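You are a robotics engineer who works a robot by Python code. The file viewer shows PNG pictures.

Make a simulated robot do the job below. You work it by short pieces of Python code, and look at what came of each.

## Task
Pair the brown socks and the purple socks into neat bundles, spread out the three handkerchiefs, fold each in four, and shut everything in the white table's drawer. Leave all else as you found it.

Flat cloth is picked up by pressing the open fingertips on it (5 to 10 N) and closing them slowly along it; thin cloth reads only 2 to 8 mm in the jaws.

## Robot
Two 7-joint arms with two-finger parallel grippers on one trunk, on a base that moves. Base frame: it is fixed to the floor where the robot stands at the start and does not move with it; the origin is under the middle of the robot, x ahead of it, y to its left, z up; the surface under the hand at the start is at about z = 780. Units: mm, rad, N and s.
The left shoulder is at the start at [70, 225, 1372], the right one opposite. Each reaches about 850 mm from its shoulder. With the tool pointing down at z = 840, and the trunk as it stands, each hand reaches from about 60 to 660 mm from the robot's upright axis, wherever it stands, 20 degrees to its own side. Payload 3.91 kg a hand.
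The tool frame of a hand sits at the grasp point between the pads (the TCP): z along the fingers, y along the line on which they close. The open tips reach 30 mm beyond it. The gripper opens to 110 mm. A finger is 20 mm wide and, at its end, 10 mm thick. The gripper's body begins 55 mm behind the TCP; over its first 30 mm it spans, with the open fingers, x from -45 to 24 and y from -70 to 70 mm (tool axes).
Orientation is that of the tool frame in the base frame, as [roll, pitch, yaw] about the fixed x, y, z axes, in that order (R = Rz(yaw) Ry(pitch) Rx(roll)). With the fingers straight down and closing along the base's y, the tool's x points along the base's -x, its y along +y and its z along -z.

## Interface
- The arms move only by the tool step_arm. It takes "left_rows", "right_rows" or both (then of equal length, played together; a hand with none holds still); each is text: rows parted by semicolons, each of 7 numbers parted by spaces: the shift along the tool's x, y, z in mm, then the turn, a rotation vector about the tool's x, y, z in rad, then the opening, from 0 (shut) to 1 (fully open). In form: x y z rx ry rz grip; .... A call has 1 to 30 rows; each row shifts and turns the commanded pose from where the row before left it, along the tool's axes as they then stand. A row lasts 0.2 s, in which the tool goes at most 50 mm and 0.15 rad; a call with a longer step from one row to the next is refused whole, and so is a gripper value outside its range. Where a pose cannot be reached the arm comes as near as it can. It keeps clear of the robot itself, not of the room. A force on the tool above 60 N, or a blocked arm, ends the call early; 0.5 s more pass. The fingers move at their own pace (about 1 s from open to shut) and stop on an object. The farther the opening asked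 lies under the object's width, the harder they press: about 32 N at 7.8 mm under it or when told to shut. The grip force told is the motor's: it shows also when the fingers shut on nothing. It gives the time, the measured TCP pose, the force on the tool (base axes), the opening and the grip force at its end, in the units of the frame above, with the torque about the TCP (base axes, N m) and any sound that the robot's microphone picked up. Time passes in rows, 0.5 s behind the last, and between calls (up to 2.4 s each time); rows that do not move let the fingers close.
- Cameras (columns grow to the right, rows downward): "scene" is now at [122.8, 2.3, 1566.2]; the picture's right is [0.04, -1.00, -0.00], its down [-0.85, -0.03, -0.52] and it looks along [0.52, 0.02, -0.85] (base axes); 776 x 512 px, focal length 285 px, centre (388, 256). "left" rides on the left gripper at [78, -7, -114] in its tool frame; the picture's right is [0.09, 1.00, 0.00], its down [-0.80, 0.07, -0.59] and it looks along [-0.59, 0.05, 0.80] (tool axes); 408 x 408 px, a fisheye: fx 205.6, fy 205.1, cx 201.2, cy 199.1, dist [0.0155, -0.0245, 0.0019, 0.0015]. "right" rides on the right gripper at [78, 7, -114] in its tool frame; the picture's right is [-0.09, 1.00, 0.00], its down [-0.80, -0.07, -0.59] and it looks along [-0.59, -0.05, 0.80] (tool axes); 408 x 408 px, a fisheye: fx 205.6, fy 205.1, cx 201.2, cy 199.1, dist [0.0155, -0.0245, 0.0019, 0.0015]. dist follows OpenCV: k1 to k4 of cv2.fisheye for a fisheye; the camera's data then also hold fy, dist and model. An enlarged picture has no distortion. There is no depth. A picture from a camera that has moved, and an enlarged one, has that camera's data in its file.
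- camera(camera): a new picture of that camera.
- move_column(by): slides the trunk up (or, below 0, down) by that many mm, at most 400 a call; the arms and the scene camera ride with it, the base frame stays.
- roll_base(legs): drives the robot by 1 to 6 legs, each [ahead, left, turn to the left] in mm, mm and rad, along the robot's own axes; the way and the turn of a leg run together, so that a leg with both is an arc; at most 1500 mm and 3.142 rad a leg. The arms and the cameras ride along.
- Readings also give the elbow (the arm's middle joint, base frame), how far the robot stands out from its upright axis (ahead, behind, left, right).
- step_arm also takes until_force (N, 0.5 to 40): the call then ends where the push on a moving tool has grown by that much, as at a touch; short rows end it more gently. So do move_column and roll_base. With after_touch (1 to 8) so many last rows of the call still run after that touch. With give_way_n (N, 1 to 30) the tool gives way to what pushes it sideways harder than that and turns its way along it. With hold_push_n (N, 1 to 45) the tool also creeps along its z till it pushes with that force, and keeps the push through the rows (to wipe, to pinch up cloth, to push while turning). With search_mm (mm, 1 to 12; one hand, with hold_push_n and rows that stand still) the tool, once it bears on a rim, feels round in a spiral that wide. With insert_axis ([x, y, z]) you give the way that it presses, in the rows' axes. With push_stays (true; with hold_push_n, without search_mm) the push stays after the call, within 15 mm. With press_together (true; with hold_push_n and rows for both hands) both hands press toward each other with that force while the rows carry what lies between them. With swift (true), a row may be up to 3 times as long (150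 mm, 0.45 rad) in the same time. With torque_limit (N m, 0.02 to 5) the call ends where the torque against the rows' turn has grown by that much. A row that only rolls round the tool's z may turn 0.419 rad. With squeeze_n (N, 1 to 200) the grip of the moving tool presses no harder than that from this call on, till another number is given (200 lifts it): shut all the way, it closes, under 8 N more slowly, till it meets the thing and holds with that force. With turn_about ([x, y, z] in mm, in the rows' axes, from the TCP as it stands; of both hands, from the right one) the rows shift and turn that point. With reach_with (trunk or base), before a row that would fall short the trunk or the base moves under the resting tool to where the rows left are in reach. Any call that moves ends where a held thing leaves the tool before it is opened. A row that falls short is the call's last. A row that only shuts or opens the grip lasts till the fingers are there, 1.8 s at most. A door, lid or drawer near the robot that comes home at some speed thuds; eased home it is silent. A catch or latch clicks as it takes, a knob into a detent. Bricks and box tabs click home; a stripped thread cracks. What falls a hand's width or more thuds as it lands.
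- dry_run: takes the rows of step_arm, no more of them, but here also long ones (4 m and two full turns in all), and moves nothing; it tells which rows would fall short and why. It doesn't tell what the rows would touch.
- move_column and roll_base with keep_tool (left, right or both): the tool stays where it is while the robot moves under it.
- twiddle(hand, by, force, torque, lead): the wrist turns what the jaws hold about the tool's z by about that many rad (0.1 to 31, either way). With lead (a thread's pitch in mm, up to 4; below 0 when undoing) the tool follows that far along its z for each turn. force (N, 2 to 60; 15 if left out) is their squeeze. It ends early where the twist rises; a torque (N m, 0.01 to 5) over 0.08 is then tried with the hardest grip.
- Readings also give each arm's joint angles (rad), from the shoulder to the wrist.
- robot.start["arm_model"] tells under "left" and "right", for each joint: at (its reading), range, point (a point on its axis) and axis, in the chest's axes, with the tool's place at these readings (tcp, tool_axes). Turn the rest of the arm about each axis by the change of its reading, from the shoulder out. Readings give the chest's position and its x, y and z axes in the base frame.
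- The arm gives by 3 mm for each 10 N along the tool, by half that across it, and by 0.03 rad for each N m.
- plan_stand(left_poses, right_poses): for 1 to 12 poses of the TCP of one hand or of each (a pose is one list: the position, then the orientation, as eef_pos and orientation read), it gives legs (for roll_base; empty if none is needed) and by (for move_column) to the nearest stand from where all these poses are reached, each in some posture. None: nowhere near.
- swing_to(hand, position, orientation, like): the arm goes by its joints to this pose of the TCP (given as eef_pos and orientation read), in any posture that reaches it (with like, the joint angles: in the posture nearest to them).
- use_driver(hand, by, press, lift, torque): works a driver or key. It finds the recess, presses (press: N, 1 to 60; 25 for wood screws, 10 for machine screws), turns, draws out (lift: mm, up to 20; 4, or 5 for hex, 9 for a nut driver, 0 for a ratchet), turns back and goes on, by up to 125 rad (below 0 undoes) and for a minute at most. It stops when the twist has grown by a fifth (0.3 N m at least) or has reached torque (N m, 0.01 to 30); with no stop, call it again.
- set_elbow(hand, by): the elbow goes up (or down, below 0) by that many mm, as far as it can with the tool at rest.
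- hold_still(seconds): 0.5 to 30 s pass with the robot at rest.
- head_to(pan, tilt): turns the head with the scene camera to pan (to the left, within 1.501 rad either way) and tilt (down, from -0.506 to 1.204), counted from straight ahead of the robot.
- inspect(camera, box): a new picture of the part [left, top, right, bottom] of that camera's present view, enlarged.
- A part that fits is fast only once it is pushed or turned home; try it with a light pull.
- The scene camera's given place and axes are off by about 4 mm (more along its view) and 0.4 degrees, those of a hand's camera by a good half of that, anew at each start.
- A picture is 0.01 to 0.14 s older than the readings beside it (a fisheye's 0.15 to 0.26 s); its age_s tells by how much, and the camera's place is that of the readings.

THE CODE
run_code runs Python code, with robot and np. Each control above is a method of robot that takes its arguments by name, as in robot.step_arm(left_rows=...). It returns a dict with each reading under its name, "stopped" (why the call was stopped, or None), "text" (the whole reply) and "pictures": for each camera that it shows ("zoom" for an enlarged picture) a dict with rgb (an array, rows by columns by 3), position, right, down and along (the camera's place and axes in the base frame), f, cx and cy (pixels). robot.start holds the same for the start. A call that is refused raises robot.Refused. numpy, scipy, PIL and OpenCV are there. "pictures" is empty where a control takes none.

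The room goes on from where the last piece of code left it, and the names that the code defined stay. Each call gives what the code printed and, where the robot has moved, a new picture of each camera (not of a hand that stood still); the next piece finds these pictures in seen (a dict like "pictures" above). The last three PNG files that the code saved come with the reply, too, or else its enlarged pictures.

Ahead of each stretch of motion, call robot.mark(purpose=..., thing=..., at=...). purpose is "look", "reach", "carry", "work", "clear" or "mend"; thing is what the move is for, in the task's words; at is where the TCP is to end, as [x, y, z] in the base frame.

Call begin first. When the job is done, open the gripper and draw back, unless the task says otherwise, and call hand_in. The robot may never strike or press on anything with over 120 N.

Request:
begin()

```text
The code runs in /workdir/runs/start0.
t: 0.0
left_eef_pos: [428.4, 114.0, 885.7]
left_orientation: [-3.142, -0.002, 3.142]
left_contact_force: [0.0, 0.0, 0.0]
left_wrist_torque: [0.0, 0.0, 0.0]
left_grip_width: 110.0
left_finger_force: 0.0
left_joint angles: [-0.017, 0.019, -0.347, 1.665, 0.178, -1.642, 0.171]
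left_elbow: [83.0, 224.0, 1071.0]
right_eef_pos: [397.4, -195.9, 860.4]
right_orientation: [-3.142, -0.002, 3.142]
right_contact_force: [0.0, 0.0, 0.0]
right_wrist_torque: [0.0, 0.0, 0.0]
right_grip_width: 110.0
right_finger_force: 0.0
right_joint angles: [-0.178, 0.016, -0.089, 1.747, 0.003, -1.566, 0.087]
right_elbow: [36.0, -228.0, 1073.0]
trunk travel left (down, up): [-867.0, 73.0]
robot x, y, heading: [1.7, 3.6, -0.003]
stands out: [470.0, 260.0, 280.0, 280.0]
chest position: [3.5, -0.3, 1371.4]
chest axes: [[1.0, 0.0, -0.0026], [0.0, 1.0, 0.0002], [0.0026, -0.0002, 1.0]]
head pan, tilt: [0.04, 1.023]
at 0 s; pictures: scene, right, left
```

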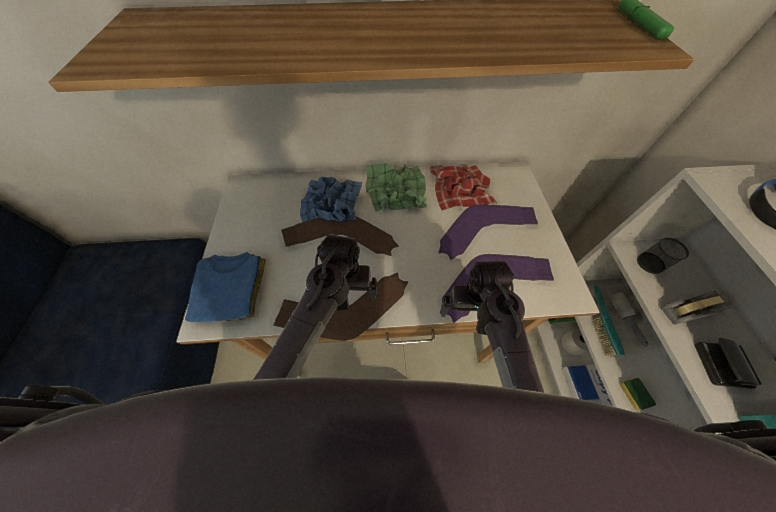

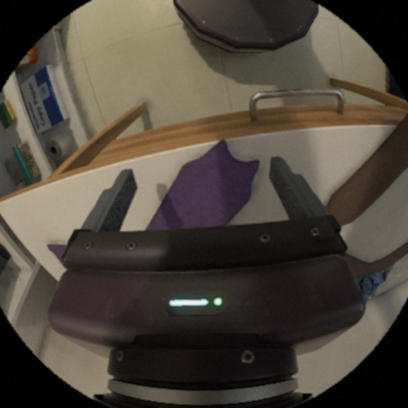

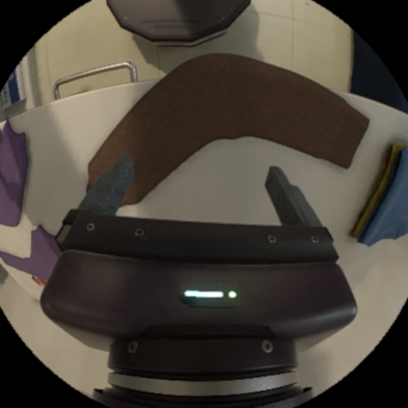

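```python
import json
print(robot.start.keys())
print(robot.start['arm_model'])
for k,v in robot.start['pictures'].items():
    print(k,{a:b for a,b in v.items() if a!='rgb'})
r=robot.inspect(camera='scene',box=[160,140,400,360])
r=robot.inspect(camera='scene',box=[380,140,620,360])
r=robot.inspect(camera='scene',box=[290,150,510,240])
print(r['text'])
print({a:b for a,b in r['pictures']['zoom'].items() if a!='rgb'}, r['pictures']['zoom']['rgb'].shape)
```

```text
dict_keys(['stopped', 'text', 't', 'left_eef_pos', 'left_orientation', 'left_contact_force', 'left_wrist_torque', 'left_grip_width', 'left_finger_force', 'left_joint angles', 'left_elbow', 'right_eef_pos', 'right_orientation', 'right_contact_force', 'right_wrist_torque', 'right_grip_width', 'right_finger_force', 'right_joint angles', 'right_elbow', 'trunk travel left (down, up)', 'robot x, y, heading', 'stands out', 'chest position', 'chest axes', 'head pan, tilt', 'pictures', 'arm_model'])
{'left': {'at': [-0.0178, 0.01972, -0.34662, 1.66539, 0.17733, -1.64166, 0.17034], 'range': [[-1.15192, 2.96706], [-0.40143, 2.56563], [-2.56563, 2.56563], [0.03491, 2.51327], [-1.46608, 1.46608], [-2.00713, 2.00713], [-3.00197, 3.00197]], 'point': [[66.5, 155.3, 0.3], [66.5, 225.3, 0.3], [65.1, 227.1, -89.7], [80.7, 224.4, -300.0], [349.4, 127.2, -299.0], [423.1, 114.6, -293.3], [423.3, 114.5, -348.3]], 'axis': [[0.0, -1.0, 0.0002], [0.9999, 0.0, -0.0152], [0.0152, -0.0195, 0.9997], [-0.34, -0.9403, -0.0132], [-0.0738, 0.0127, 0.9972], [-0.1694, -0.9855, 0.0], [-0.0041, 0.0007, 1.0]], 'slides': [False, False, False, False, False, False, False], 'tcp': [423.9, 114.4, -483.3], 'tool_axes': [[-1.0, -0.0002, -0.0041], [-0.0002, 1.0, -0.0007], [0.0041, -0.0007, -1.0]]}, 'right': {'at': [-0.1782, 0.01588, -0.08884, 1.74655, 0.00279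, -1.56608, 0.08727], 'range': [[-1.15192, 2.96706], [-0.40143, 2.56563], [-2.56563, 2.56563], [0.03491, 2.51327], [-1.46608, 1.46608], [-2.00713, 2.00713], [-3.00197, 3.00197]], 'point': [[66.5, -154.7, 0.4], [66.5, -224.7, 0.4], [50.8, -226.1, -88.2], [33.7, -227.7, -298.4], [317.5, -202.1, -318.6], [392.2, -195.5, -318.7], [392.4, -195.5, -373.7]], 'axis': [[0.0, -1.0, 0.0002], [-0.9846, 0.0, 0.1748], [-0.1748, -0.0162, -0.9845], [0.0902, -0.9959, 0.0003], [-0.0006, -0.0004, -1.0], [0.0874, -0.9962, 0.0003], [0.0041, 0.0, -1.0]], 'slides': [False, False, False, False, False, False, False], 'tcp': [393.0, -195.5, -508.7], 'tool_axes': [[-1.0, -0.0003, -0.0041], [-0.0003, 1.0, 0.0], [0.0041, 0.0, -1.0]]}}
scene {'position': array([ 122.8,    2.3, 1566.2]), 'right': array([ 3.940e-02, -9.992e-01, -3.000e-04]), 'down': array([-0.8541, -0.0335, -0.519 ]), 'along': array([ 0.5185,  0.0207, -0.8548]), 'f': 285.2, 'cx': 388.0, 'cy': 256.0, 'age_s': 0.041}
right {'position': array([ 320. , -189.5,  973.4]), 'right': array([0.0871, 0.9962, 0.0016]), 'down': array([ 0.8022, -0.071 ,  0.5928]), 'along': array([ 0.5907, -0.0504, -0.8053]), 'f': 205.6, 'cx': 201.2, 'cy': 199.1, 'fy': 205.1, 'dist': array([ 0.0155, -0.0245,  0.0019,  0.0015]), 'model': 'fisheye', 'age_s': 0.184}
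left {'position': array([351.6, 107.3, 999.1]), 'right': array([-0.0887,  0.9961,  0.0014]), 'down': array([0.8021, 0.0706, 0.593 ]), 'along': array([ 0.5906,  0.0538, -0.8051]), 'f': 205.6, 'cx': 201.2, 'cy': 199.1, 'fy': 205.1, 'dist': array([ 0.0155, -0.0245,  0.0019,  0.0015]), 'model': 'fisheye', 'age_s': 0.196}
3.53 times; it has an f, cx and cy of its own
{'position': array([ 122.8,    2.3, 1566.2]), 'right': array([ 3.940e-02, -9.992e-01, -3.000e-04]), 'down': array([-0.8541, -0.0335, -0.519 ]), 'along': array([ 0.5185,  0.0207, -0.8548]), 'f': 1006.1, 'cx': 345.7, 'cy': 471.2, 'age_s': 0.041} (512, 776, 3)
at 0 s; pictures: 002_zoom.png, 003_zoom.png, 004_zoom.png
```

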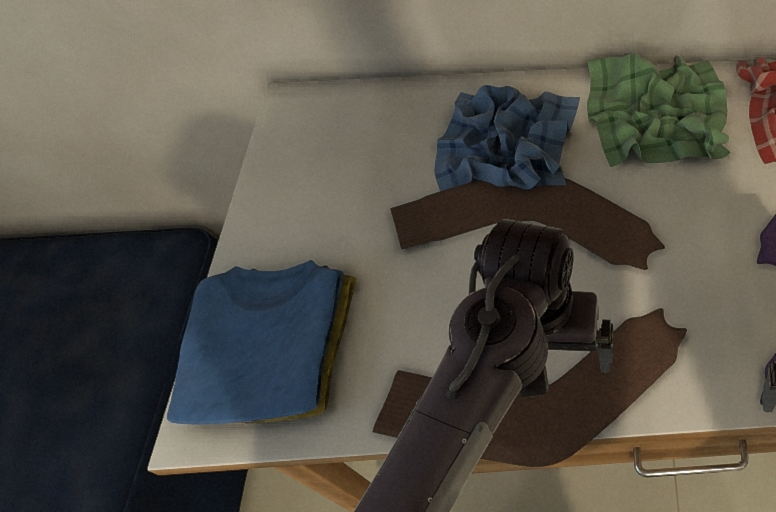

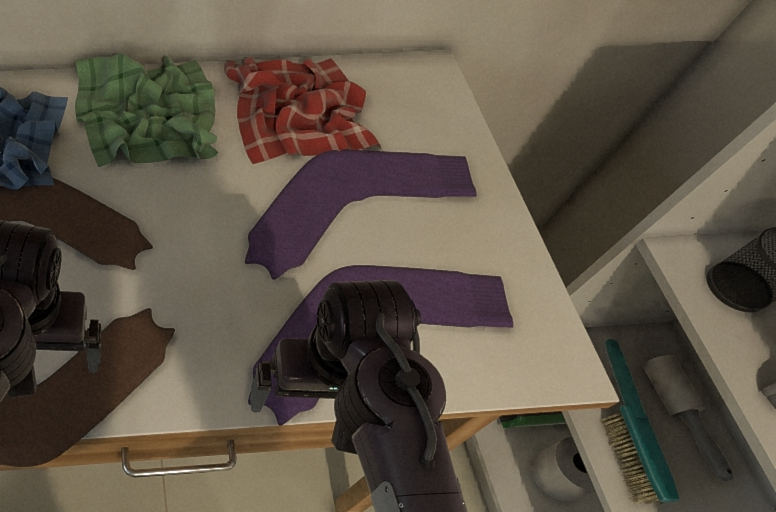

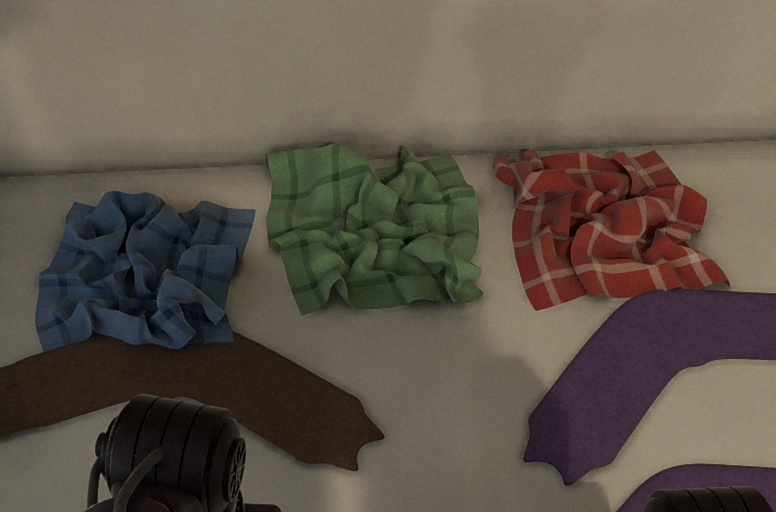

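```python
import cv2
from PIL import Image, ImageDraw
from scipy.spatial.transform import Rotation as Rot
np.set_printoptions(precision=1,suppress=True,linewidth=150)
def proj(p,P):
    P=np.asarray(P,float); d=P-np.array(p['position'])
    x=d@np.array(p['right']); y=d@np.array(p['down']); z=d@np.array(p['along'])
    if p.get('model')=='fisheye':
        r=np.hypot(x,y); th=np.arctan2(r,z); k=p['dist']
        td=th*(1+k[0]*th**2+k[1]*th**4+k[2]*th**6+k[3]*th**8)
        s=td/np.maximum(r,1e-9)
        return np.stack([p['f']*x*s+p['cx'],p['fy']*y*s+p['cy']],-1)
    return np.stack([p['f']*x/z+p['cx'],p['f']*y/z+p['cy']],-1)
def ray(p,u,v):
    if p.get('model')=='fisheye':
        a=(u-p['cx'])/p['f']; b=(v-p['cy'])/p['fy']; td=np.hypot(a,b); th=td; k=p['dist']
        for i in range(20):
            th=td/(1+k[0]*th**2+k[1]*th**4+k[2]*th**6+k[3]*th**8)
        s=np.sin(th)/max(td,1e-9); d=np.array([a*s,b*s,np.cos(th)])
    else:
        d=np.array([(u-p['cx'])/p['f'],(v-p['cy'])/p['f'],1.])
    D=d[0]*np.array(p['right'])+d[1]*np.array(p['down'])+d[2]*np.array(p['along'])
    return D/np.linalg.norm(D)
def unp(p,u,v,z=780):
    D=ray(p,u,v); o=np.array(p['position']); return o+D*(z-o[2])/D[2]
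def tri(obs):
    A=np.zeros((3,3));b=np.zeros(3)
    for p,u,v in obs:
        D=ray(p,u,v);M=np.eye(3)-np.outer(D,D);A+=M;b+=M@np.array(p['position'])
    X=np.linalg.solve(A,b)
    return X,[proj(p,X)-[u,v] for p,u,v in obs]
def ortho(p,x0,x1,y0,y1,s=1.0,z=780,name=None,grid=50,gain=1.4,pts=None):
    W=int((y1-y0)*s);H=int((x1-x0)*s)
    yy=y1-(np.arange(W)+.5)/s; xx=x1-(np.arange(H)+.5)/s
    Y,X=np.meshgrid(yy,xx); uv=proj(p,np.stack([X,Y,np.full_like(X,z)],-1)).astype(np.float32)
    im=cv2.remap(np.asarray(p['rgb']).astype(np.uint8),uv[...,0]-0.0,uv[...,1]-0.0,cv2.INTER_CUBIC)
    raw=im.copy()
    im=np.clip(255*(im/255.*gain)**0.85,0,255).astype(np.uint8)
    I=Image.fromarray(im).convert('RGBA'); O=Image.new('RGBA',I.size,(0,0,0,0)); d=ImageDraw.Draw(O)
    if grid:
        for x in range(int(np.ceil(x0/grid))*grid,int(x1)+1,grid):
            v=(x1-x)*s; d.line([(0,v),(W,v)],fill=(255,255,0,60)); d.text((2,v-11),str(x),fill=(255,255,0,255))
        for y in range(int(np.ceil(y0/grid))*grid,int(y1)+1,grid):
            u=(y1-y)*s; d.line([(u,0),(u,H)],fill=(255,255,0,60)); d.text((u+2,2),str(y),fill=(255,255,0,255))
    if pts is not None:
        for q in pts:
            u=(y1-q[1])*s;v=(x1-q[0])*s; d.ellipse([u-3,v-3,u+3,v+3],outline=(0,255,255,255))
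    I=Image.alpha_composite(I,O).convert('RGB')
    if name: I.save(name)
    return raw
def zoomat(x0,x1,y0,y1,z=780,cam='scene'):
    p=robot.camera(camera=cam)['pictures'][cam]
    uv=proj(p,[[x0,y0,z],[x0,y1,z],[x1,y0,z],[x1,y1,z]])
    h,w=p['rgb'].shape[:2]
    box=[max(0,int(uv[:,0].min())),max(0,int(uv[:,1].min())),min(w,int(uv[:,0].max())+1),min(h,int(uv[:,1].max())+1)]
    return robot.inspect(camera=cam,box=box)['pictures']['zoom']
def top(x0,x1,y0,y1,s=None,z=780,name='top.png',cam='scene',**k):
    p=zoomat(x0,x1,y0,y1,z,cam)
    if s is None: s=min(1200/(y1-y0),900/(x1-x0))
    ortho(p,x0,x1,y0,y1,s,z,name,**k); return p
p0=top(200,900,-650,650)
S=robot.start['pictures']
for uv in [(177,342),(599,314),(229,174),(529,163),(388,342),(434,340)]: print(uv,unp(S['scene'],*uv))
ortho(S['right'],200,600,-450,150,1.5,name='r.png');ortho(S['left'],200,600,-150,450,1.5,name='l.png')
```

```text
(177, 342) [303.  585.4 780. ]
(599, 314) [ 428.9 -591.4  780. ]
(229, 174) [949.9 657.  780. ]
(529, 163) [1058.9 -527.8  780. ]
(388, 342) [325.7  10.5 780. ]
(434, 340) [ 336. -115.  780.]
at 0 s; pictures: top.png, r.png, l.png
```

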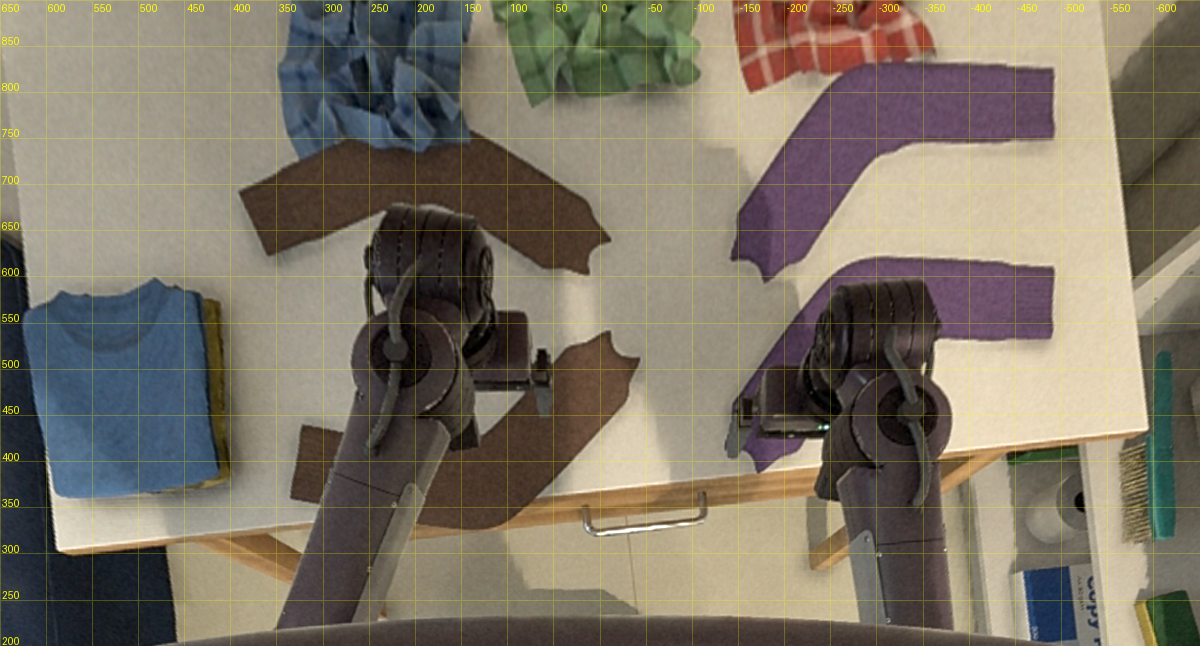

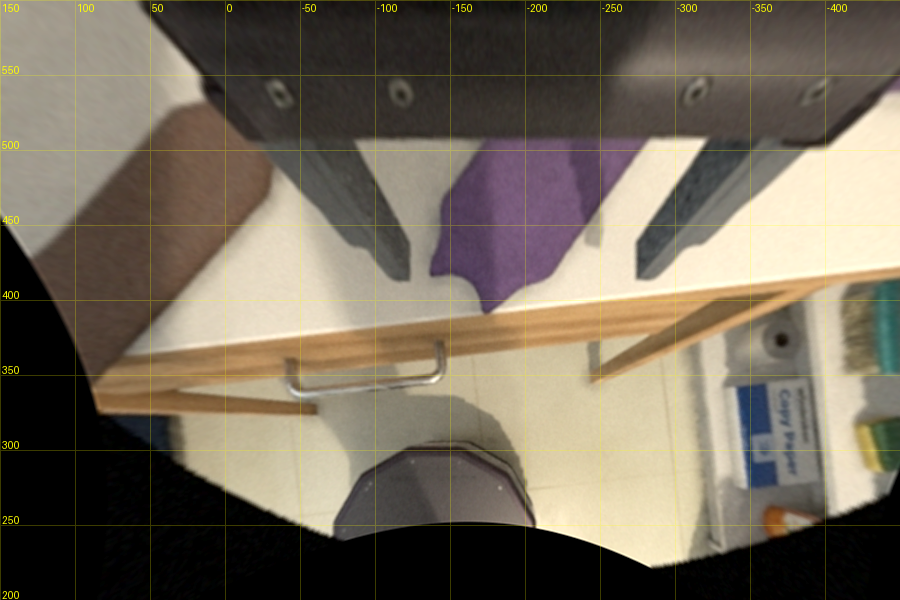

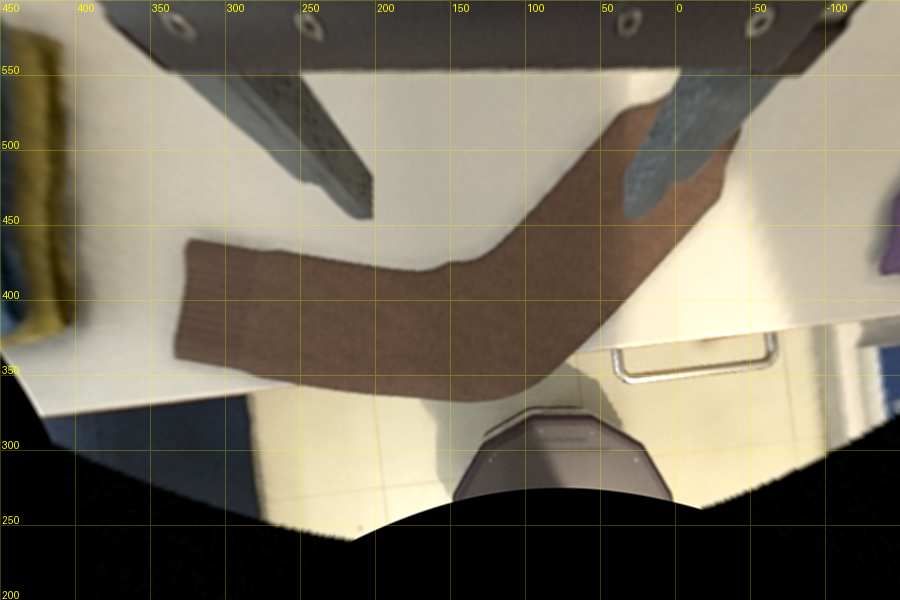

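```python
p0=top(250,1100,-650,700,name='a.png')
pz=robot.inspect(camera='scene',box=[370,310,450,360])['pictures']['zoom']
Image.fromarray(pz['rgb']).save('b.png')
pr=robot.inspect(camera='right',box=[230,60,370,160])['pictures']['zoom']
Image.fromarray(pr['rgb']).save('c.png')
```

```text
at 0 s; pictures: a.png, b.png, c.png
```

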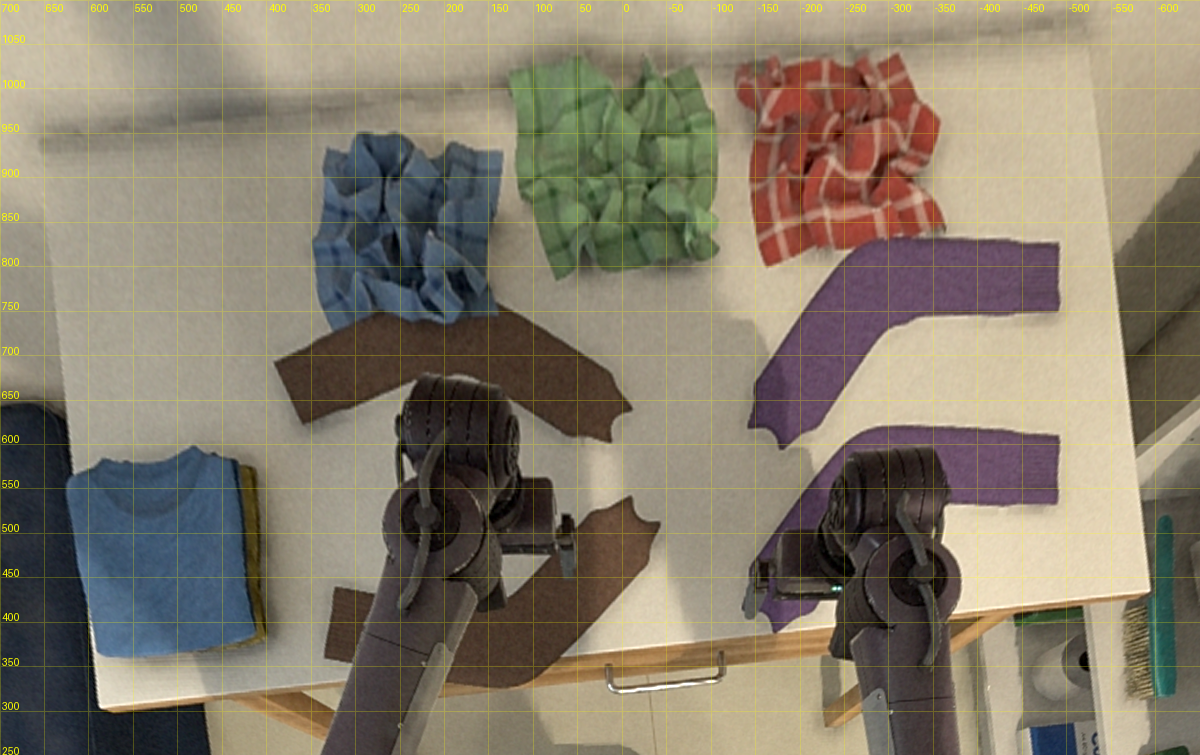

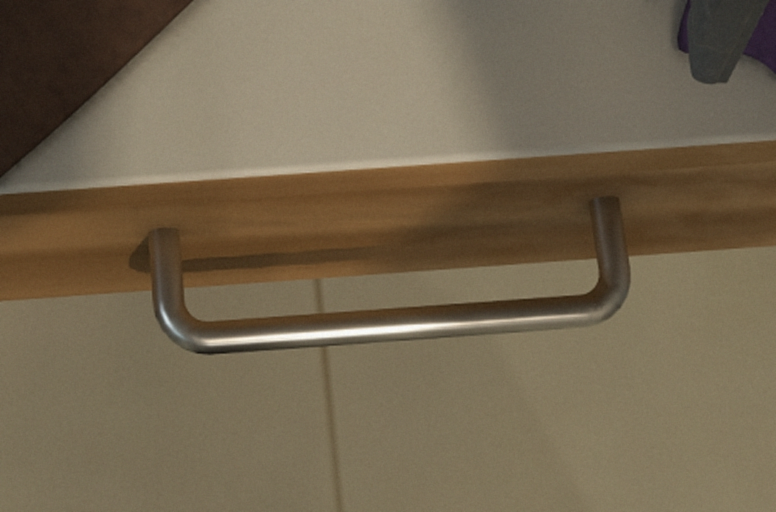

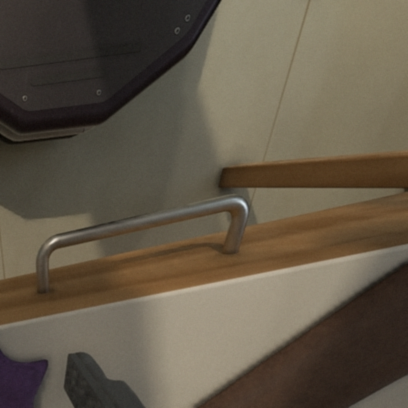

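```python
for a,b in [((164,232),(230,248)),((605,200),(44,290)),((180,330),(238,205)),((608,300),(47,245))]:
    print(tri([(pz,*a),(pr,*b)]))
a=robot.inspect(camera='right',box=[150,0,340,120])['pictures']['zoom']
b=robot.inspect(camera='left',box=[85,0,275,120])['pictures']['zoom']
Image.fromarray(np.hstack([a['rgb'],b['rgb']])).resize((1632,816)).point(lambda v:min(255,v*1.6)).save('a.png')
pa,pb=a,b
c=robot.inspect(camera='scene',box=[400,0,776,250])['pictures']['zoom']; Image.fromarray(c['rgb']).save('b.png')
c=robot.inspect(camera='scene',box=[180,280,580,420])['pictures']['zoom']; Image.fromarray(c['rgb']).save('c.png')
import inspect as I_
print([m for m in dir(robot) if not m.startswith('_')])
print(robot.dry_run(right_rows='-350 -250 40 0 0 0 1')['text'])
```

```text
(array([374.7,  15.9, 701.3]), [array([-0.1, -0.5]), array([ 0. , -0.3])])
(array([ 391.2, -122.8,  702.9]), [array([-0.5, -4.8]), array([-0.2, -2. ])])
(array([345.9,   9.9, 700.7]), [array([-0.8, -4.9]), array([ 0.1, -2.5])])
(array([ 359.9, -122.6,  700.4]), [array([-1.1, -3.1]), array([-0.4, -1.5])])
['Refused', 'start']
right hand would fall short: row 1 (row 1: the arm is stretched; short by 158.0 mm and 0.0 rad; no clear posture reaches the last pose from here; it does with the base 200.0 mm ahead and 0.0 to the left and the trunk moved by -150.0; with reach_with the robot looks for a place from which the rows are in reach)
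at 0 s; pictures: scene, a.png, b.png, c.png
```

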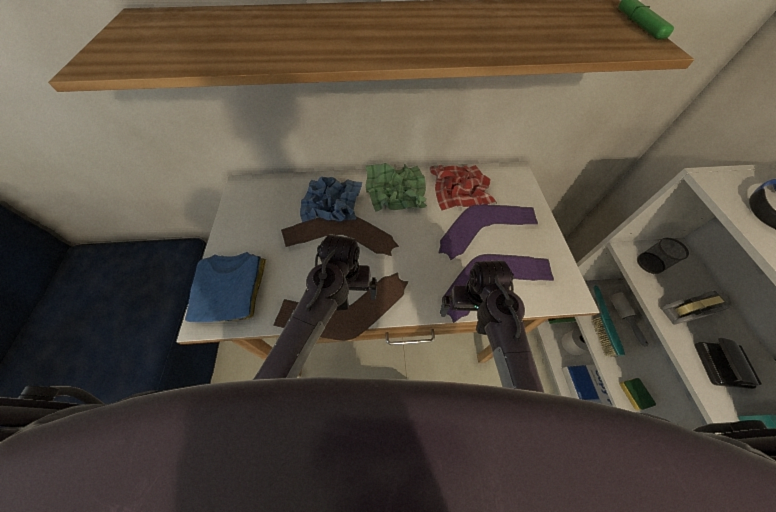

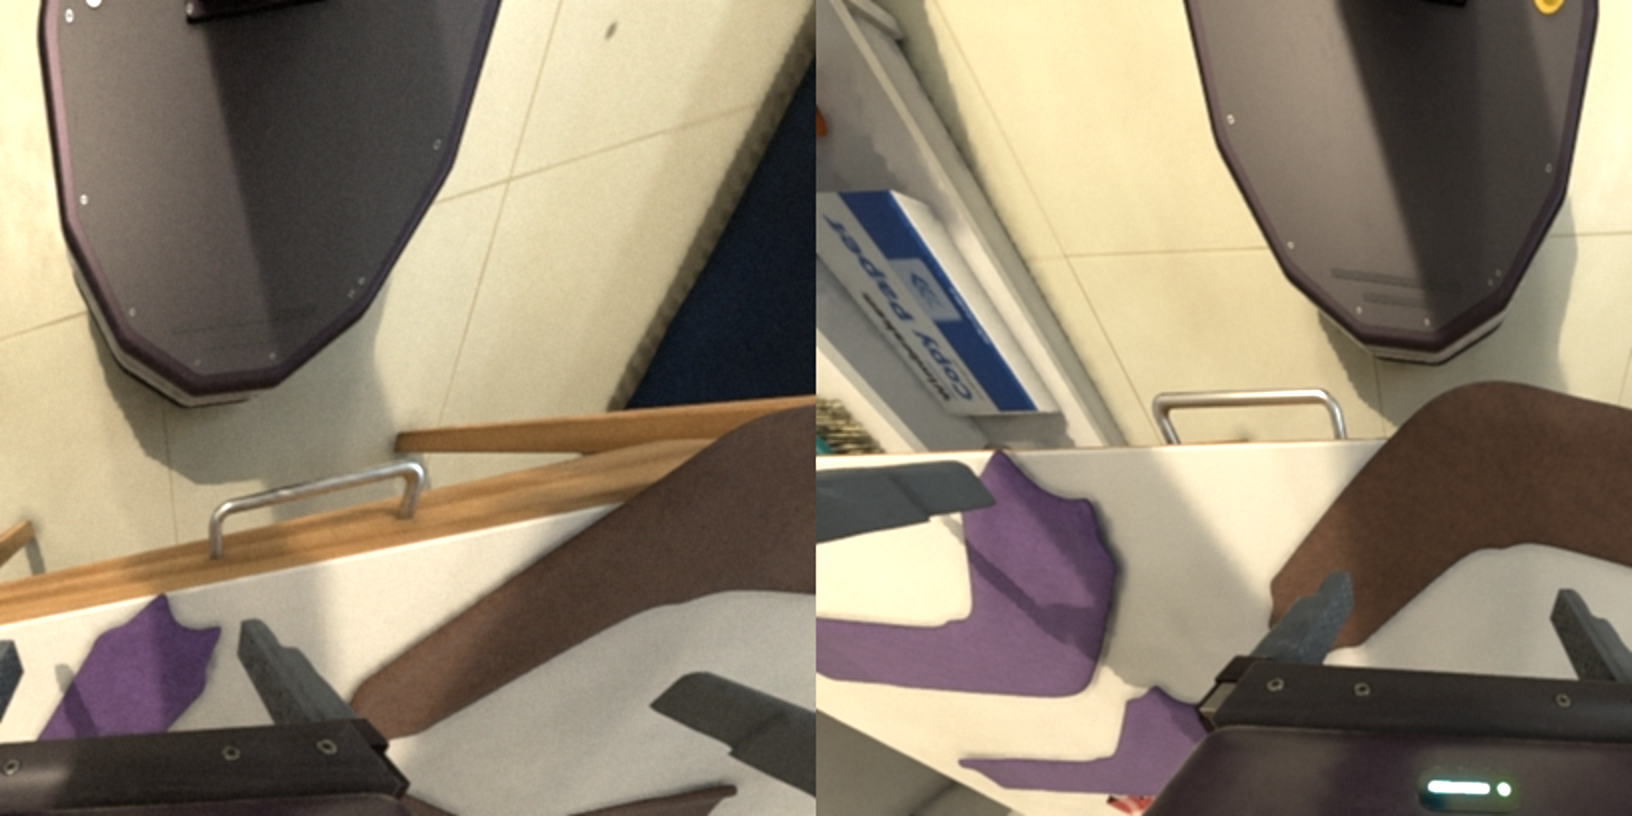

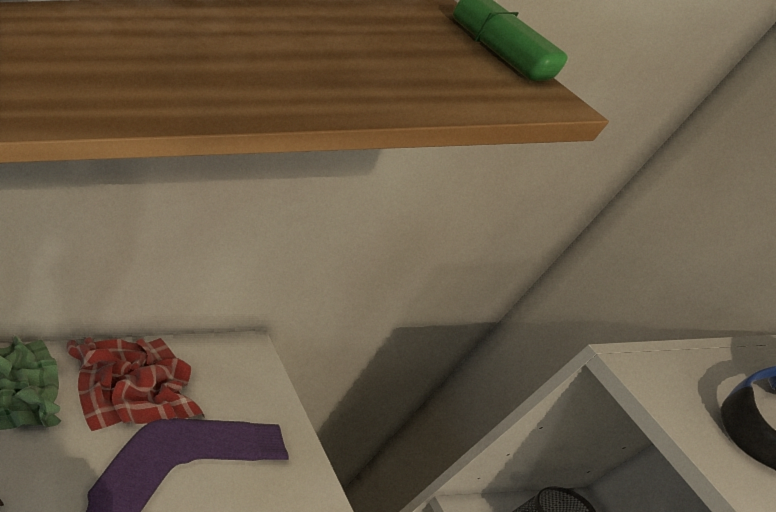

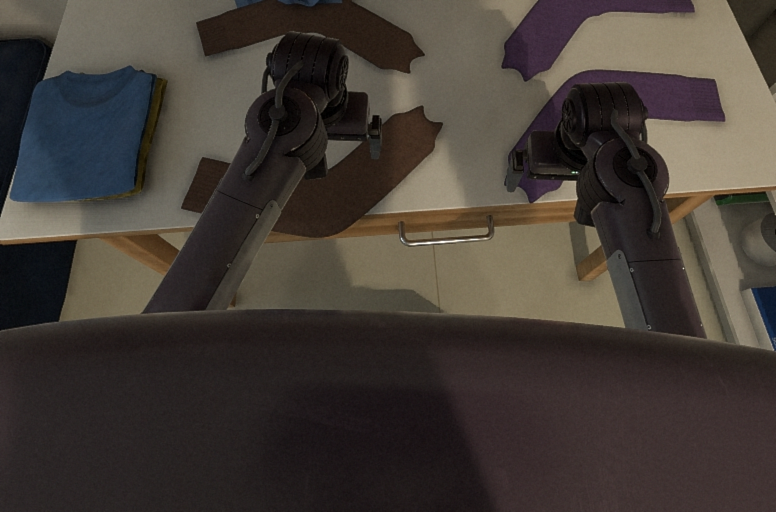

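```python
print('base front screws',tri([(pa,198/2,362/2),(pb,(1359-816)/2,310/2)]),tri([(pa,273/2,355/2),(pb,(1427-816)/2,321/2)]))
print('side screws',tri([(pa,84/2,199/2),(pb,(1230-816)/2,119/2)]),tri([(pa,437/2,145/2),(pb,(1549-816)/2,168/2)]))
print('column foot',unp(pa,190/2,22/2,250),unp(pa,325/2,2/2,250))
print('legs',unp(pa,398/2,443/2,0),unp(pa,30/2,525/2,0),unp(c,583,280,0))
print('leg tops',unp(c,130,237,650),unp(c,700,200,650))
# shelf
sc=S['scene']
for z in (1240,1270,1300): print(z,unp(sc,52,84,z),unp(sc,692,60,z),unp(sc,124,10,z))
AM=robot.start['arm_model']
def fk(h,q):
    m=AM[h]; T=np.eye(4); pts=[]
    for i in range(7):
        p=np.array(m['point'][i]);a=np.array(m['axis'][i]);a=a/np.linalg.norm(a)
        pts.append(T[:3,:3]@p+T[:3,3])
        R=Rot.from_rotvec(a*(q[i]-m['at'][i])).as_matrix();A=np.eye(4);A[:3,:3]=R;A[:3,3]=p-R@p;T=T@A
    return T[:3,:3]@np.array(m['tcp'])+T[:3,3], T[:3,:3]@np.array(m['tool_axes']).T, np.array(pts)
for h in AM:
    P,R,pts=fk(h,AM[h]['at']);print(P,np.linalg.norm(np.diff(pts,axis=0),axis=1))
r=robot.camera(camera='scene');print(r['text'],r.keys())
```

```text
base front screws (array([216.6, -66.1, 261.6]), [array([-0.1,  0.4]), array([-0. , -0.4])]) (array([219.5,  49.5, 263.3]), [array([-0.1,  0.5]), array([ 0. , -0.4])])
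side screws (array([  54.6, -219.8,  265.2]), [array([0. , 0.9]), array([-0.3, -1. ])]) (array([ 52.3, 216.9, 262. ]), [array([-0.3,  0.8]), array([ 0.2, -0.7])])
column foot [-55.6 -84.8 250. ] [-53.7  61.1 250. ]
legs [359.  465.6   0. ] [ 456.4 -463.8    0. ] [ 440.6 -469.6    0. ]
leg tops [347.2 461.  650. ] [ 447.  -489.3  650. ]
1240 [ 717.5  736.1 1240. ] [ 873.7 -666.1 1240. ] [1099.9  783.6 1240. ]
1270 [ 662.8  668.7 1270. ] [ 804.7 -604.6 1270. ] [1010.1  711.8 1270. ]
1300 [ 608.1  601.2 1300. ] [ 735.6 -543.2 1300. ] [ 920.2  639.9 1300. ]
[ 423.9  114.4 -483.3] [ 70.   90.  210.9 285.7  75.   55. ]
[ 393.  -195.5 -508.7] [ 70.   90.  210.9 285.7  75.   55. ]
taken dict_keys(['stopped', 'text', 'taken', 'pictures'])
at 0 s; pictures: none, as the robot has not moved
```

```python
from scipy.interpolate import PchipInterpolator, CubicSpline
from scipy.spatial.transform import Slerp
TH=0.1067
RT=Rot.from_euler('z',TH).as_matrix()     # table -> base
def toB(p): return RT@np.asarray(p,float)
def toT(p): return RT.T@np.asarray(p,float)
def picT(p):
    q=dict(p)
    for k in ('position','right','down','along'): q[k]=toT(p[k])
    return q
def cam(c='scene'): return picT(robot.camera(camera=c)['pictures'][c])
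def zoomat(x0,x1,y0,y1,z=780,c='scene'):
    p=cam(c)
    uv=proj(p,[[x0,y0,z],[x0,y1,z],[x1,y0,z],[x1,y1,z]])
    h,w=p['rgb'].shape[:2]
    box=[max(0,int(uv[:,0].min())),max(0,int(uv[:,1].min())),min(w,int(uv[:,0].max())+1),min(h,int(uv[:,1].max())+1)]
    return picT(robot.inspect(camera=c,box=box)['pictures']['zoom'])
def top(x0,x1,y0,y1,s=None,z=780,name='top.png',c='scene',**k):
    p=zoomat(x0,x1,y0,y1,z,c)
    if s is None: s=min(1200/(y1-y0),900/(x1-x0))
    ortho(p,x0,x1,y0,y1,s,z,name,**k); return p
last=dict(robot.start)
def upd(r):
    for k,v in r.items():
        if k!='pictures': last[k]=v
    return r
def pose(h):
    return toT(last[h+'_eef_pos']), RT.T@Rot.from_euler('xyz',last[h+'_orientation']).as_matrix()
def tip(h):
    p,R=pose(h); return p+30*R[:,2]
R0=np.diag([-1.,1,-1])
def ori(yaw=0,pitch=0,lean=None):
    # yaw (deg) about z in table axes; pitch (deg): fingers point away from the camera's side; lean=(deg, azimuth deg toward which the fingers point)
    R=Rot.from_euler('z',yaw,degrees=True).as_matrix()@Rot.from_euler('y',-pitch,degrees=True).as_matrix()@R0
    if lean:
        a=np.radians(lean[1]); ax=np.array([np.sin(a),-np.cos(a),0])
        R=Rot.from_rotvec(ax*np.radians(lean[0])).as_matrix()@R
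    return R
grip={'left':1.0,'right':1.0}
def show(r=None):
    if r is not None and r.get('stopped'): print('STOPPED',r['stopped'])
    for h in ('left','right'):
        p,R=pose(h)
        print(h,'tip',tip(h),'zax',np.round(R[:,2]*100),'yaw %.0f'%np.degrees(np.arctan2(-R[0,1],R[1,1])),'F',toT(last[h+'_contact_force']),'w',last[h+'_grip_width'],'gf',last[h+'_finger_force'],'elb',toT(last[h+'_elbow']),'q',[round(x,2) for x in last[h+'_joint angles']])
    b=last['robot x, y, heading']; print('base',toT([b[0],b[1],0])[:2],round(b[2]-TH,3),'chest z',last['chest position'][2],'t',last['t'])
def notes(r):
    for l in r['text'].split('\n'):
        if not any(l.startswith(k) for k in ('t:','left_','right_','trunk travel','robot x','stands out','chest','head pan')): print('  >',l)
def mark(purpose,thing,at): robot.mark(purpose=purpose,thing=thing,at=[float(round(x,1)) for x in toB(at)])
def plan(L=None,R=None,v=200,w=0.6,ease=True,start=None):
    # waypoints: (fingertip position, orientation or None, opening in mm or None), table axes
    hs={h:W for h,W in (('left',L),('right',R)) if W}
    K={}
    for h,W in hs.items():
        p,Rm=(start or {}).get(h) or pose(h); P=[p+30*Rm[:,2]];Q=[Rm];G=[grip[h]]
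        for wp in W:
            wp=list(wp)+[None]*(3-len(wp))
            P.append(P[-1] if wp[0] is None else np.array(wp[0],float));Q.append(Q[-1] if wp[1] is None else wp[1]);G.append(G[-1] if wp[2] is None else wp[2]/110)
        K[h]=(np.array(P),Rot.from_matrix(np.array(Q)),np.array(G))
    n=len(next(iter(K.values()))[0])-1
    vs=np.broadcast_to(v,(n,))
    dt=np.full(n,0.1)
    for P,Q,G in K.values():
        dt=np.maximum(dt,np.linalg.norm(np.diff(P,axis=0),axis=1)/vs)
        dt=np.maximum(dt,(Q[:-1].inv()*Q[1:]).magnitude()/w)
    T=np.r_[0,np.cumsum(dt)]
    N=max(1,int(np.ceil(T[-1]/0.2))+(1 if ease else 0))
    while True:
        if ease and N>=4:
            wt=np.ones(N);wt[0]=wt[-1]=0.5
        else: wt=np.ones(N)
        ts=np.minimum(np.r_[0,np.cumsum(wt)]/wt.sum()*T[-1],T[-1])
        out={};ok=True
        for h,(P,Q,G) in K.items():
            Ps=PchipInterpolator(T,P)(ts) if n>1 else P[0]+np.outer(ts/T[-1],P[1]-P[0])
            Qs=Slerp(T,Q)(ts).as_matrix();Gs=np.interp(ts,T,G);C=Ps-30*Qs[:,:,2]
            rows=[]
            for i in range(N):
                s=Qs[i].T@(C[i+1]-C[i]);rv=Rot.from_matrix(Qs[i].T@Qs[i+1]).as_rotvec()
                if np.linalg.norm(s)>49.5 or np.linalg.norm(rv)>0.148: ok=False
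                rows.append(np.r_[s,rv,Gs[i+1]])
            out[h]=rows
        if ok: return out
        N+=1
def txt(rows): return '; '.join('%.2f %.2f %.2f %.4f %.4f %.4f %.3f'%tuple(r) for r in rows)
def play(out,quiet=False,**k):
    N=len(next(iter(out.values())));nc=int(np.ceil(N/30));m=int(np.ceil(N/nc))
    for i in range(0,N,m):
        r=upd(robot.step_arm(**{h+'_rows':txt(rows[i:i+m]) for h,rows in out.items()},**k))
        for h,rows in out.items(): grip[h]=float(rows[i:i+m][-1][6])
        if not quiet: notes(r)
        if r['stopped']: print('STOPPED',r['stopped']);break
    return r
def dry(out):
    N=len(next(iter(out.values())))
    if N>30: print('rows',N,'(only first 30 tested)')
    t=robot.dry_run(**{h+'_rows':txt(rows[:30]) for h,rows in out.items()})['text'];print('dry(%d):'%N,t);return t
def go(L=None,R=None,v=200,w=0.6,ease=True,start=None,check=True,**k):
    out=plan(L,R,v,w,ease,start)
    if check:
        t=robot.dry_run(**{h+'_rows':txt(rows[:30]) for h,rows in out.items()})['text']
        if 'would fall short' in t: raise RuntimeError(t)
    return play(out,**k)
def drive_legs(u,v,hd=0):
    b=last['robot x, y, heading'];d=toB([u,v,0])[:2]-np.array(b[:2]);dh=TH+hd-b[2]
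    a=b[2]+dh/2
    return [[float(np.cos(a)*d[0]+np.sin(a)*d[1]),float(-np.sin(a)*d[0]+np.cos(a)*d[1]),float(dh)]]
show()
scT=picT(S['scene'])
for uv in [(531,335),(540,380)]: print('cupboard foot',unp(scT,*uv,0))
for z in (900,1000,1100): print('cupboard top corner',unp(scT,687,169,z), unp(scT,776,283,z))
print('handle',toT([352.9,-56.4,700.5]))
top(320,800,-120,420,name='a.png')
ortho(picT(S['left']),320,600,-120,420,900/480,name='b.png')
print(robot.dry_run(left_rows='0 0 0 0 0 0 1')['text'])
```

```text
left tip [438.   67.7 855.7] zax [  -0.    0. -100.] yaw -6 F [0. 0. 0.] w 110.0 gf 0.0 elb [ 106.4  213.9 1071. ] q [-0.02, 0.02, -0.35, 1.67, 0.18, -1.64, 0.17]
right tip [ 374.2 -237.1  830.4] zax [  -0.    0. -100.] yaw -6 F [0. 0. 0.] w 110.0 gf 0.0 elb [  11.5 -230.5 1073. ] q [-0.18, 0.02, -0.09, 1.75, 0.0, -1.57, 0.09]
base [2.1 3.4] -0.11 chest z 1371.4 t 0.0
cupboard foot [ 511.  -824.6    0. ]
cupboard foot [ 283.4 -795.3    0. ]
cupboard top corner [  798.7 -1060.8   900. ] [  376.9 -1032.2   900. ]
cupboard top corner [ 697.2 -903.2 1000. ] [ 338.7 -878.9 1000. ]
cupboard top corner [ 595.7 -745.6 1100. ] [ 300.5 -725.6 1100. ]
handle [344.9 -93.7 700.5]
every row is in reach
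at 0 s; pictures: scene, a.png, b.png
```

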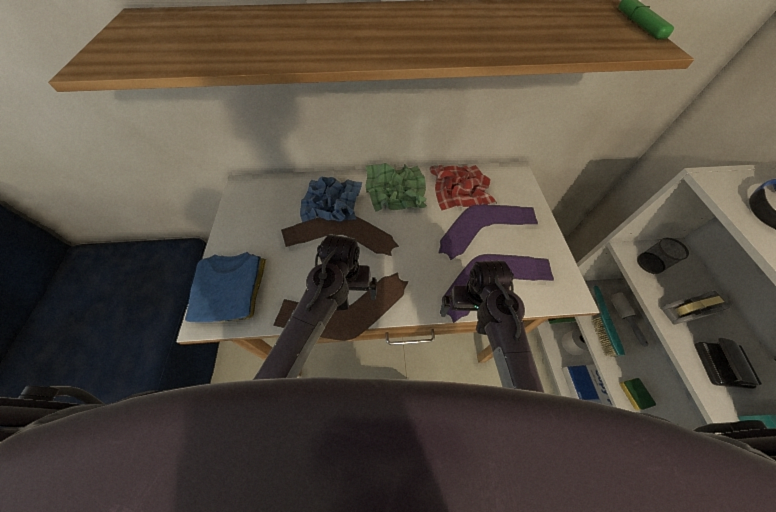

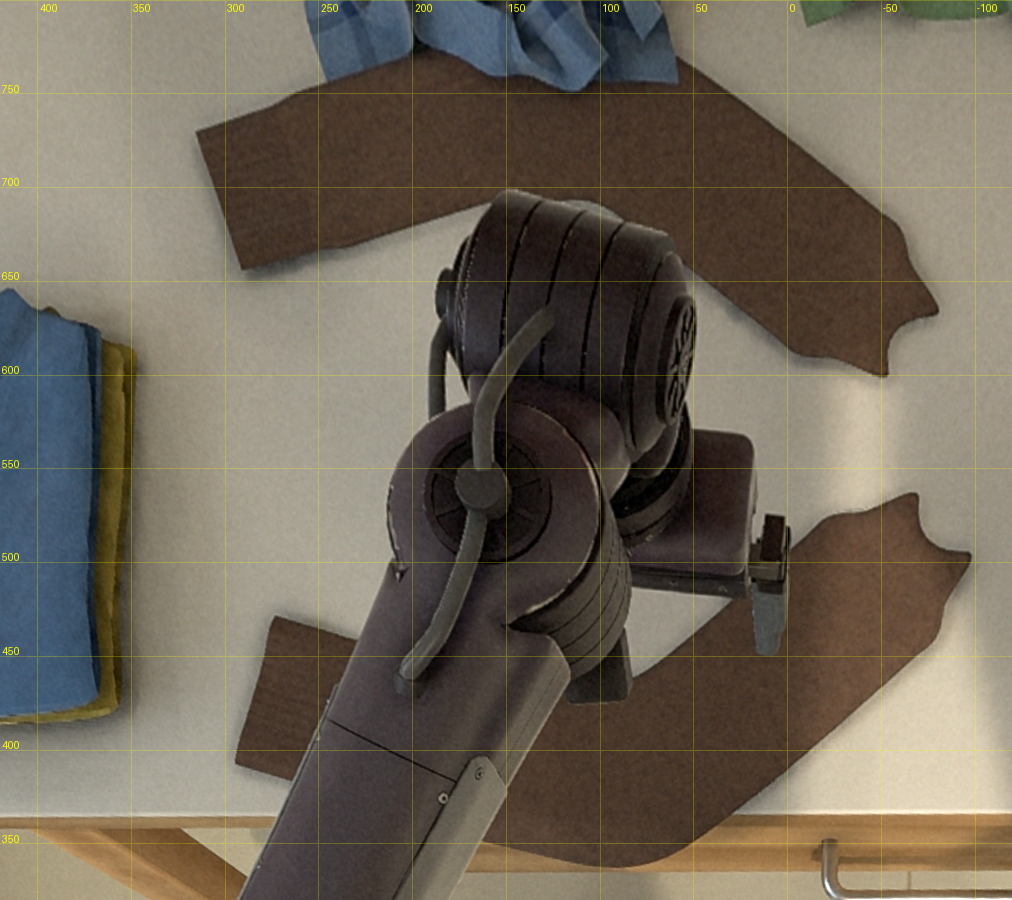

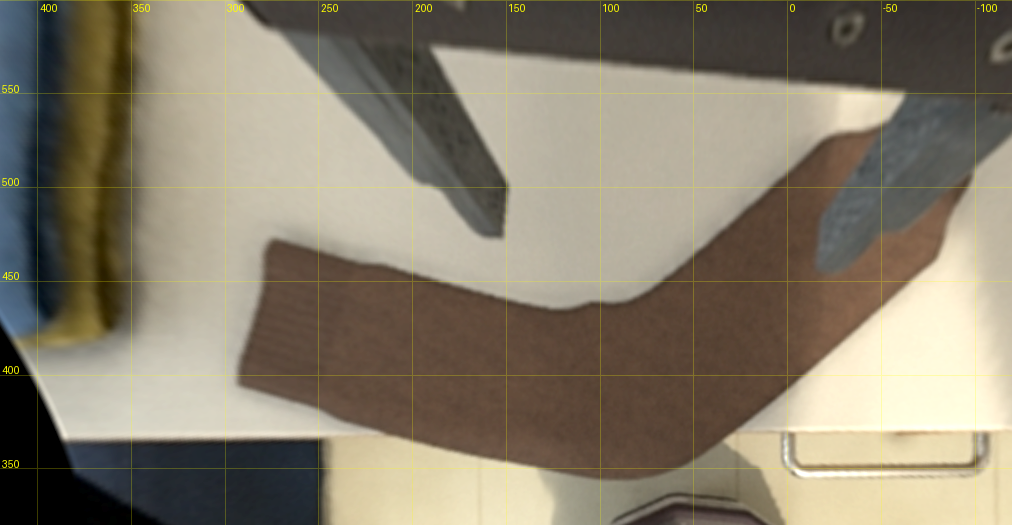

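```python
gL=np.array([686,279,780.]);gR=np.array([633,-28,780.])
mark('reach','far brown sock',gL+[0,0,60])
r=upd(robot.roll_base(legs=drive_legs(110,70)));notes(r);show(r)
out=plan(L=[(gL+[0,0,170],ori(-99.4),30)],R=[(gR+[0,0,170],ori(80.6),30)],v=200,w=0.7)
t=dry(out)
if 'short' not in t:
    r=play(out);show(r)
    r=upd(robot.move_column(by=-130));notes(r);show(r)
```

```text
left tip [534.3 178.9 855.9] zax [  -0.   -0. -100.] yaw -0 F [ 1.  -1.2  0. ] w 110.0 gf 0.1 elb [ 189.9  289.4 1071. ] q [-0.02, 0.02, -0.35, 1.67, 0.18, -1.64, 0.17]
right tip [ 502.9 -130.8  831. ] zax [  -0.   -0. -100.] yaw -0 F [1.1 1.4 0.9] w 110.0 gf 0.0 elb [ 141.6 -162.  1073. ] q [-0.18, 0.02, -0.09, 1.75, 0.0, -1.57, 0.09]
base [107.1  67.4] -0.001 chest z 1371.4 t 1.9
dry(14): left hand would fall short: row 4, 5, 6, 7, 8, 9, 10, 11, 12, 13, 14 (row 4: the arm would meet the robot's body; short by 16.0 mm and 0.14 rad; another posture of the arm reaches the last pose; with reach_with the robot looks for a place from which the rows are in reach)
at 2 s; pictures: scene, right, left
```

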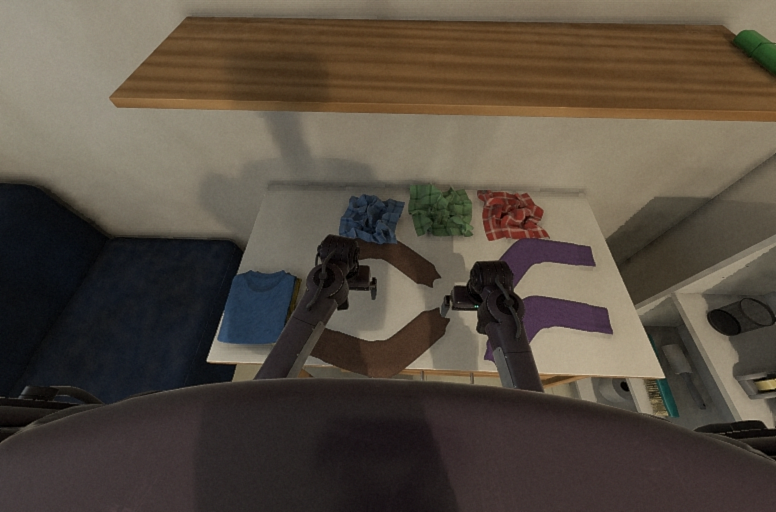

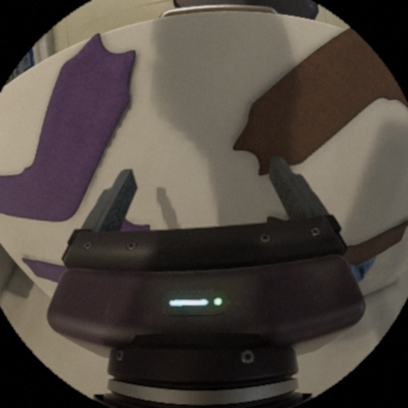

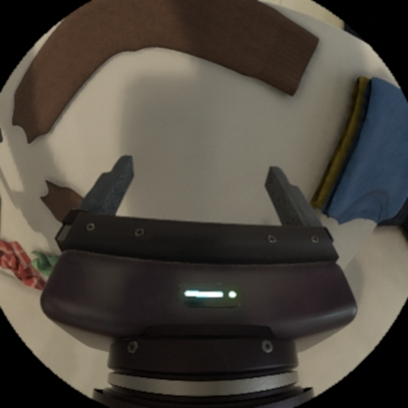

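```python
for y in (-20,-30,-45,-99.4,20,45,80.6):
    print(y,end=' ');dry(plan(L=[(gL+[0,0,170],ori(y),30)]))
for y in (-30,-99.4,30,80.6):
    print(y,end=' ');dry(plan(R=[(gR+[0,0,170],ori(y),30)]))
for y in (-99.4,):
    print(y,end=' ');dry(plan(L=[(None,ori(y),30)]))
    print(y,end=' ');dry(plan(L=[(gL+[0,0,170],None,30),(None,ori(y),30)]))
    print(y,end=' ');dry(plan(L=[(gL+[0,0,100],ori(y,10),30)]))
```

```text
-20 dry(7): left hand would fall short: row 4, 5, 6, 7 (row 4: the arm would meet the robot's body; short by 34.0 mm and 0.052 rad; another posture of the arm reaches the last pose; with reach_with the robot looks for a place from which the rows are in reach)
-30 dry(7): left hand would fall short: row 4, 5, 6, 7 (row 4: the arm would meet the robot's body; short by 34.0 mm and 0.087 rad; another posture of the arm reaches the last pose; with reach_with the robot looks for a place from which the rows are in reach)
-45 dry(8): left hand would fall short: row 3, 4, 5, 6, 7, 8 (row 3: the arm would meet the robot's body; short by 9.0 mm and 0.035 rad; another posture of the arm reaches the last pose; with reach_with the robot looks for a place from which the rows are in reach)
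-99.4 dry(16): left hand would fall short: row 4, 5, 6, 7, 8, 9, 10, 11, 12, 13, 14, 15 (row 4: the arm would meet the robot's body; short by 14.0 mm and 0.122 rad; another posture of the arm reaches the last pose; with reach_with the robot looks for a place from which the rows are in reach)
20 dry(7): every row is in reach
45 dry(8): every row is in reach
80.6 dry(13): every row is in reach
-30 dry(7): every row is in reach
-99.4 dry(16): every row is in reach
30 dry(7): right hand would fall short: row 4, 5, 6, 7 (row 4: the arm would meet the robot's body; short by 34.0 mm and 0.087 rad; another posture of the arm reaches the last pose; with reach_with the robot looks for a place from which the rows are in reach)
80.6 dry(13): every row is in reach
-99.4 dry(16): every row is in reach
-99.4 dry(23): left hand would fall short: row 8, 9, 10, 11, 12, 13, 14, 15, 16, 17, 18, 19, 20, 21, 22, 23 (row 8: the arm would meet the robot's body; short by 0.0 mm and 0.105 rad; another posture of the arm reaches the last pose; with reach_with the robot looks for a place from which the rows are in reach)
-99.4 dry(16): every row is in reach
at 2 s; pictures: scene
```

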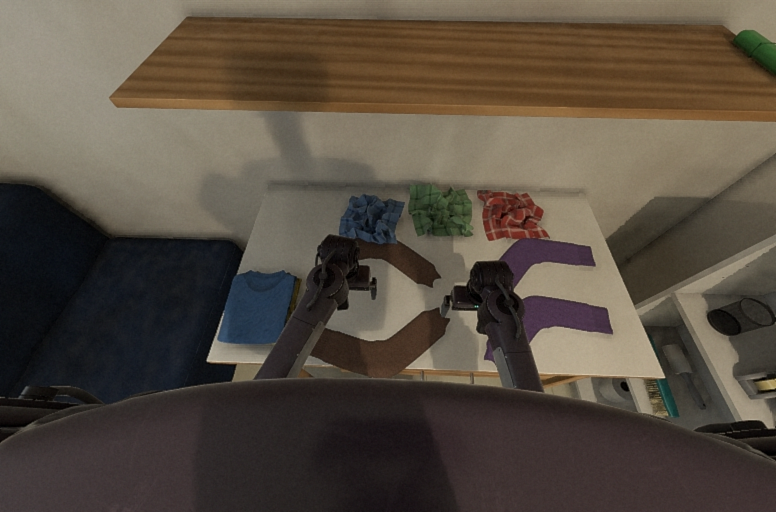

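```python
top(320,800,-120,420,name='a.png',pts=[(657,291),(729,315),(600,-53),(634,-80),(471,274),(394,294),(536,-69),(503,-98)])
out=plan(L=[(gL+[0,0,30],ori(-99.4),30)],R=[(gR+[0,0,30],ori(80.6),30)],v=200,w=0.7)
t=dry(out)
if 'short' not in t:
    r=play(out);show(r)
    pl=cam('left');pr=cam('right')
    ortho(pl,600,780,200,380,3,name='l.png',grid=20,pts=[gL]);ortho(pr,540,720,-120,60,3,name='r.png',grid=20,pts=[gR])
    Image.fromarray(np.hstack([np.array(Image.open('l.png')),np.array(Image.open('r.png'))])).save('b.png')
    Image.open('a.png').save('a.png')
```

```text
dry(14): every row is in reach
  > left joints allow a turn about the tool's z of: [3.84, -6.283]
  > right joints allow a turn about the tool's z of: [1.745, -4.363]
left tip [685.  278.8 811.5] zax [  -0.   -0. -100.] yaw -99 F [ 0.8  0.5 -0.2] w 30.1 gf 0.0 elb [ 348.2  321.7 1127. ] q [0.55, 0.11, -0.1, 0.84, -0.65, -1.32, -1.06]
right tip [632.6 -27.7 810.3] zax [   0.    0. -100.] yaw 81 F [-0.7 -0.5 -0.4] w 29.8 gf 0.2 elb [ 302.9 -148.1 1100. ] q [0.38, -0.02, -0.27, 1.07, -0.53, -1.42, -0.62]
base [107.   67.3] -0.001 chest z 1371.4 t 5.8
at 6 s; pictures: scene, right, left, r.png, b.png, a.png
```

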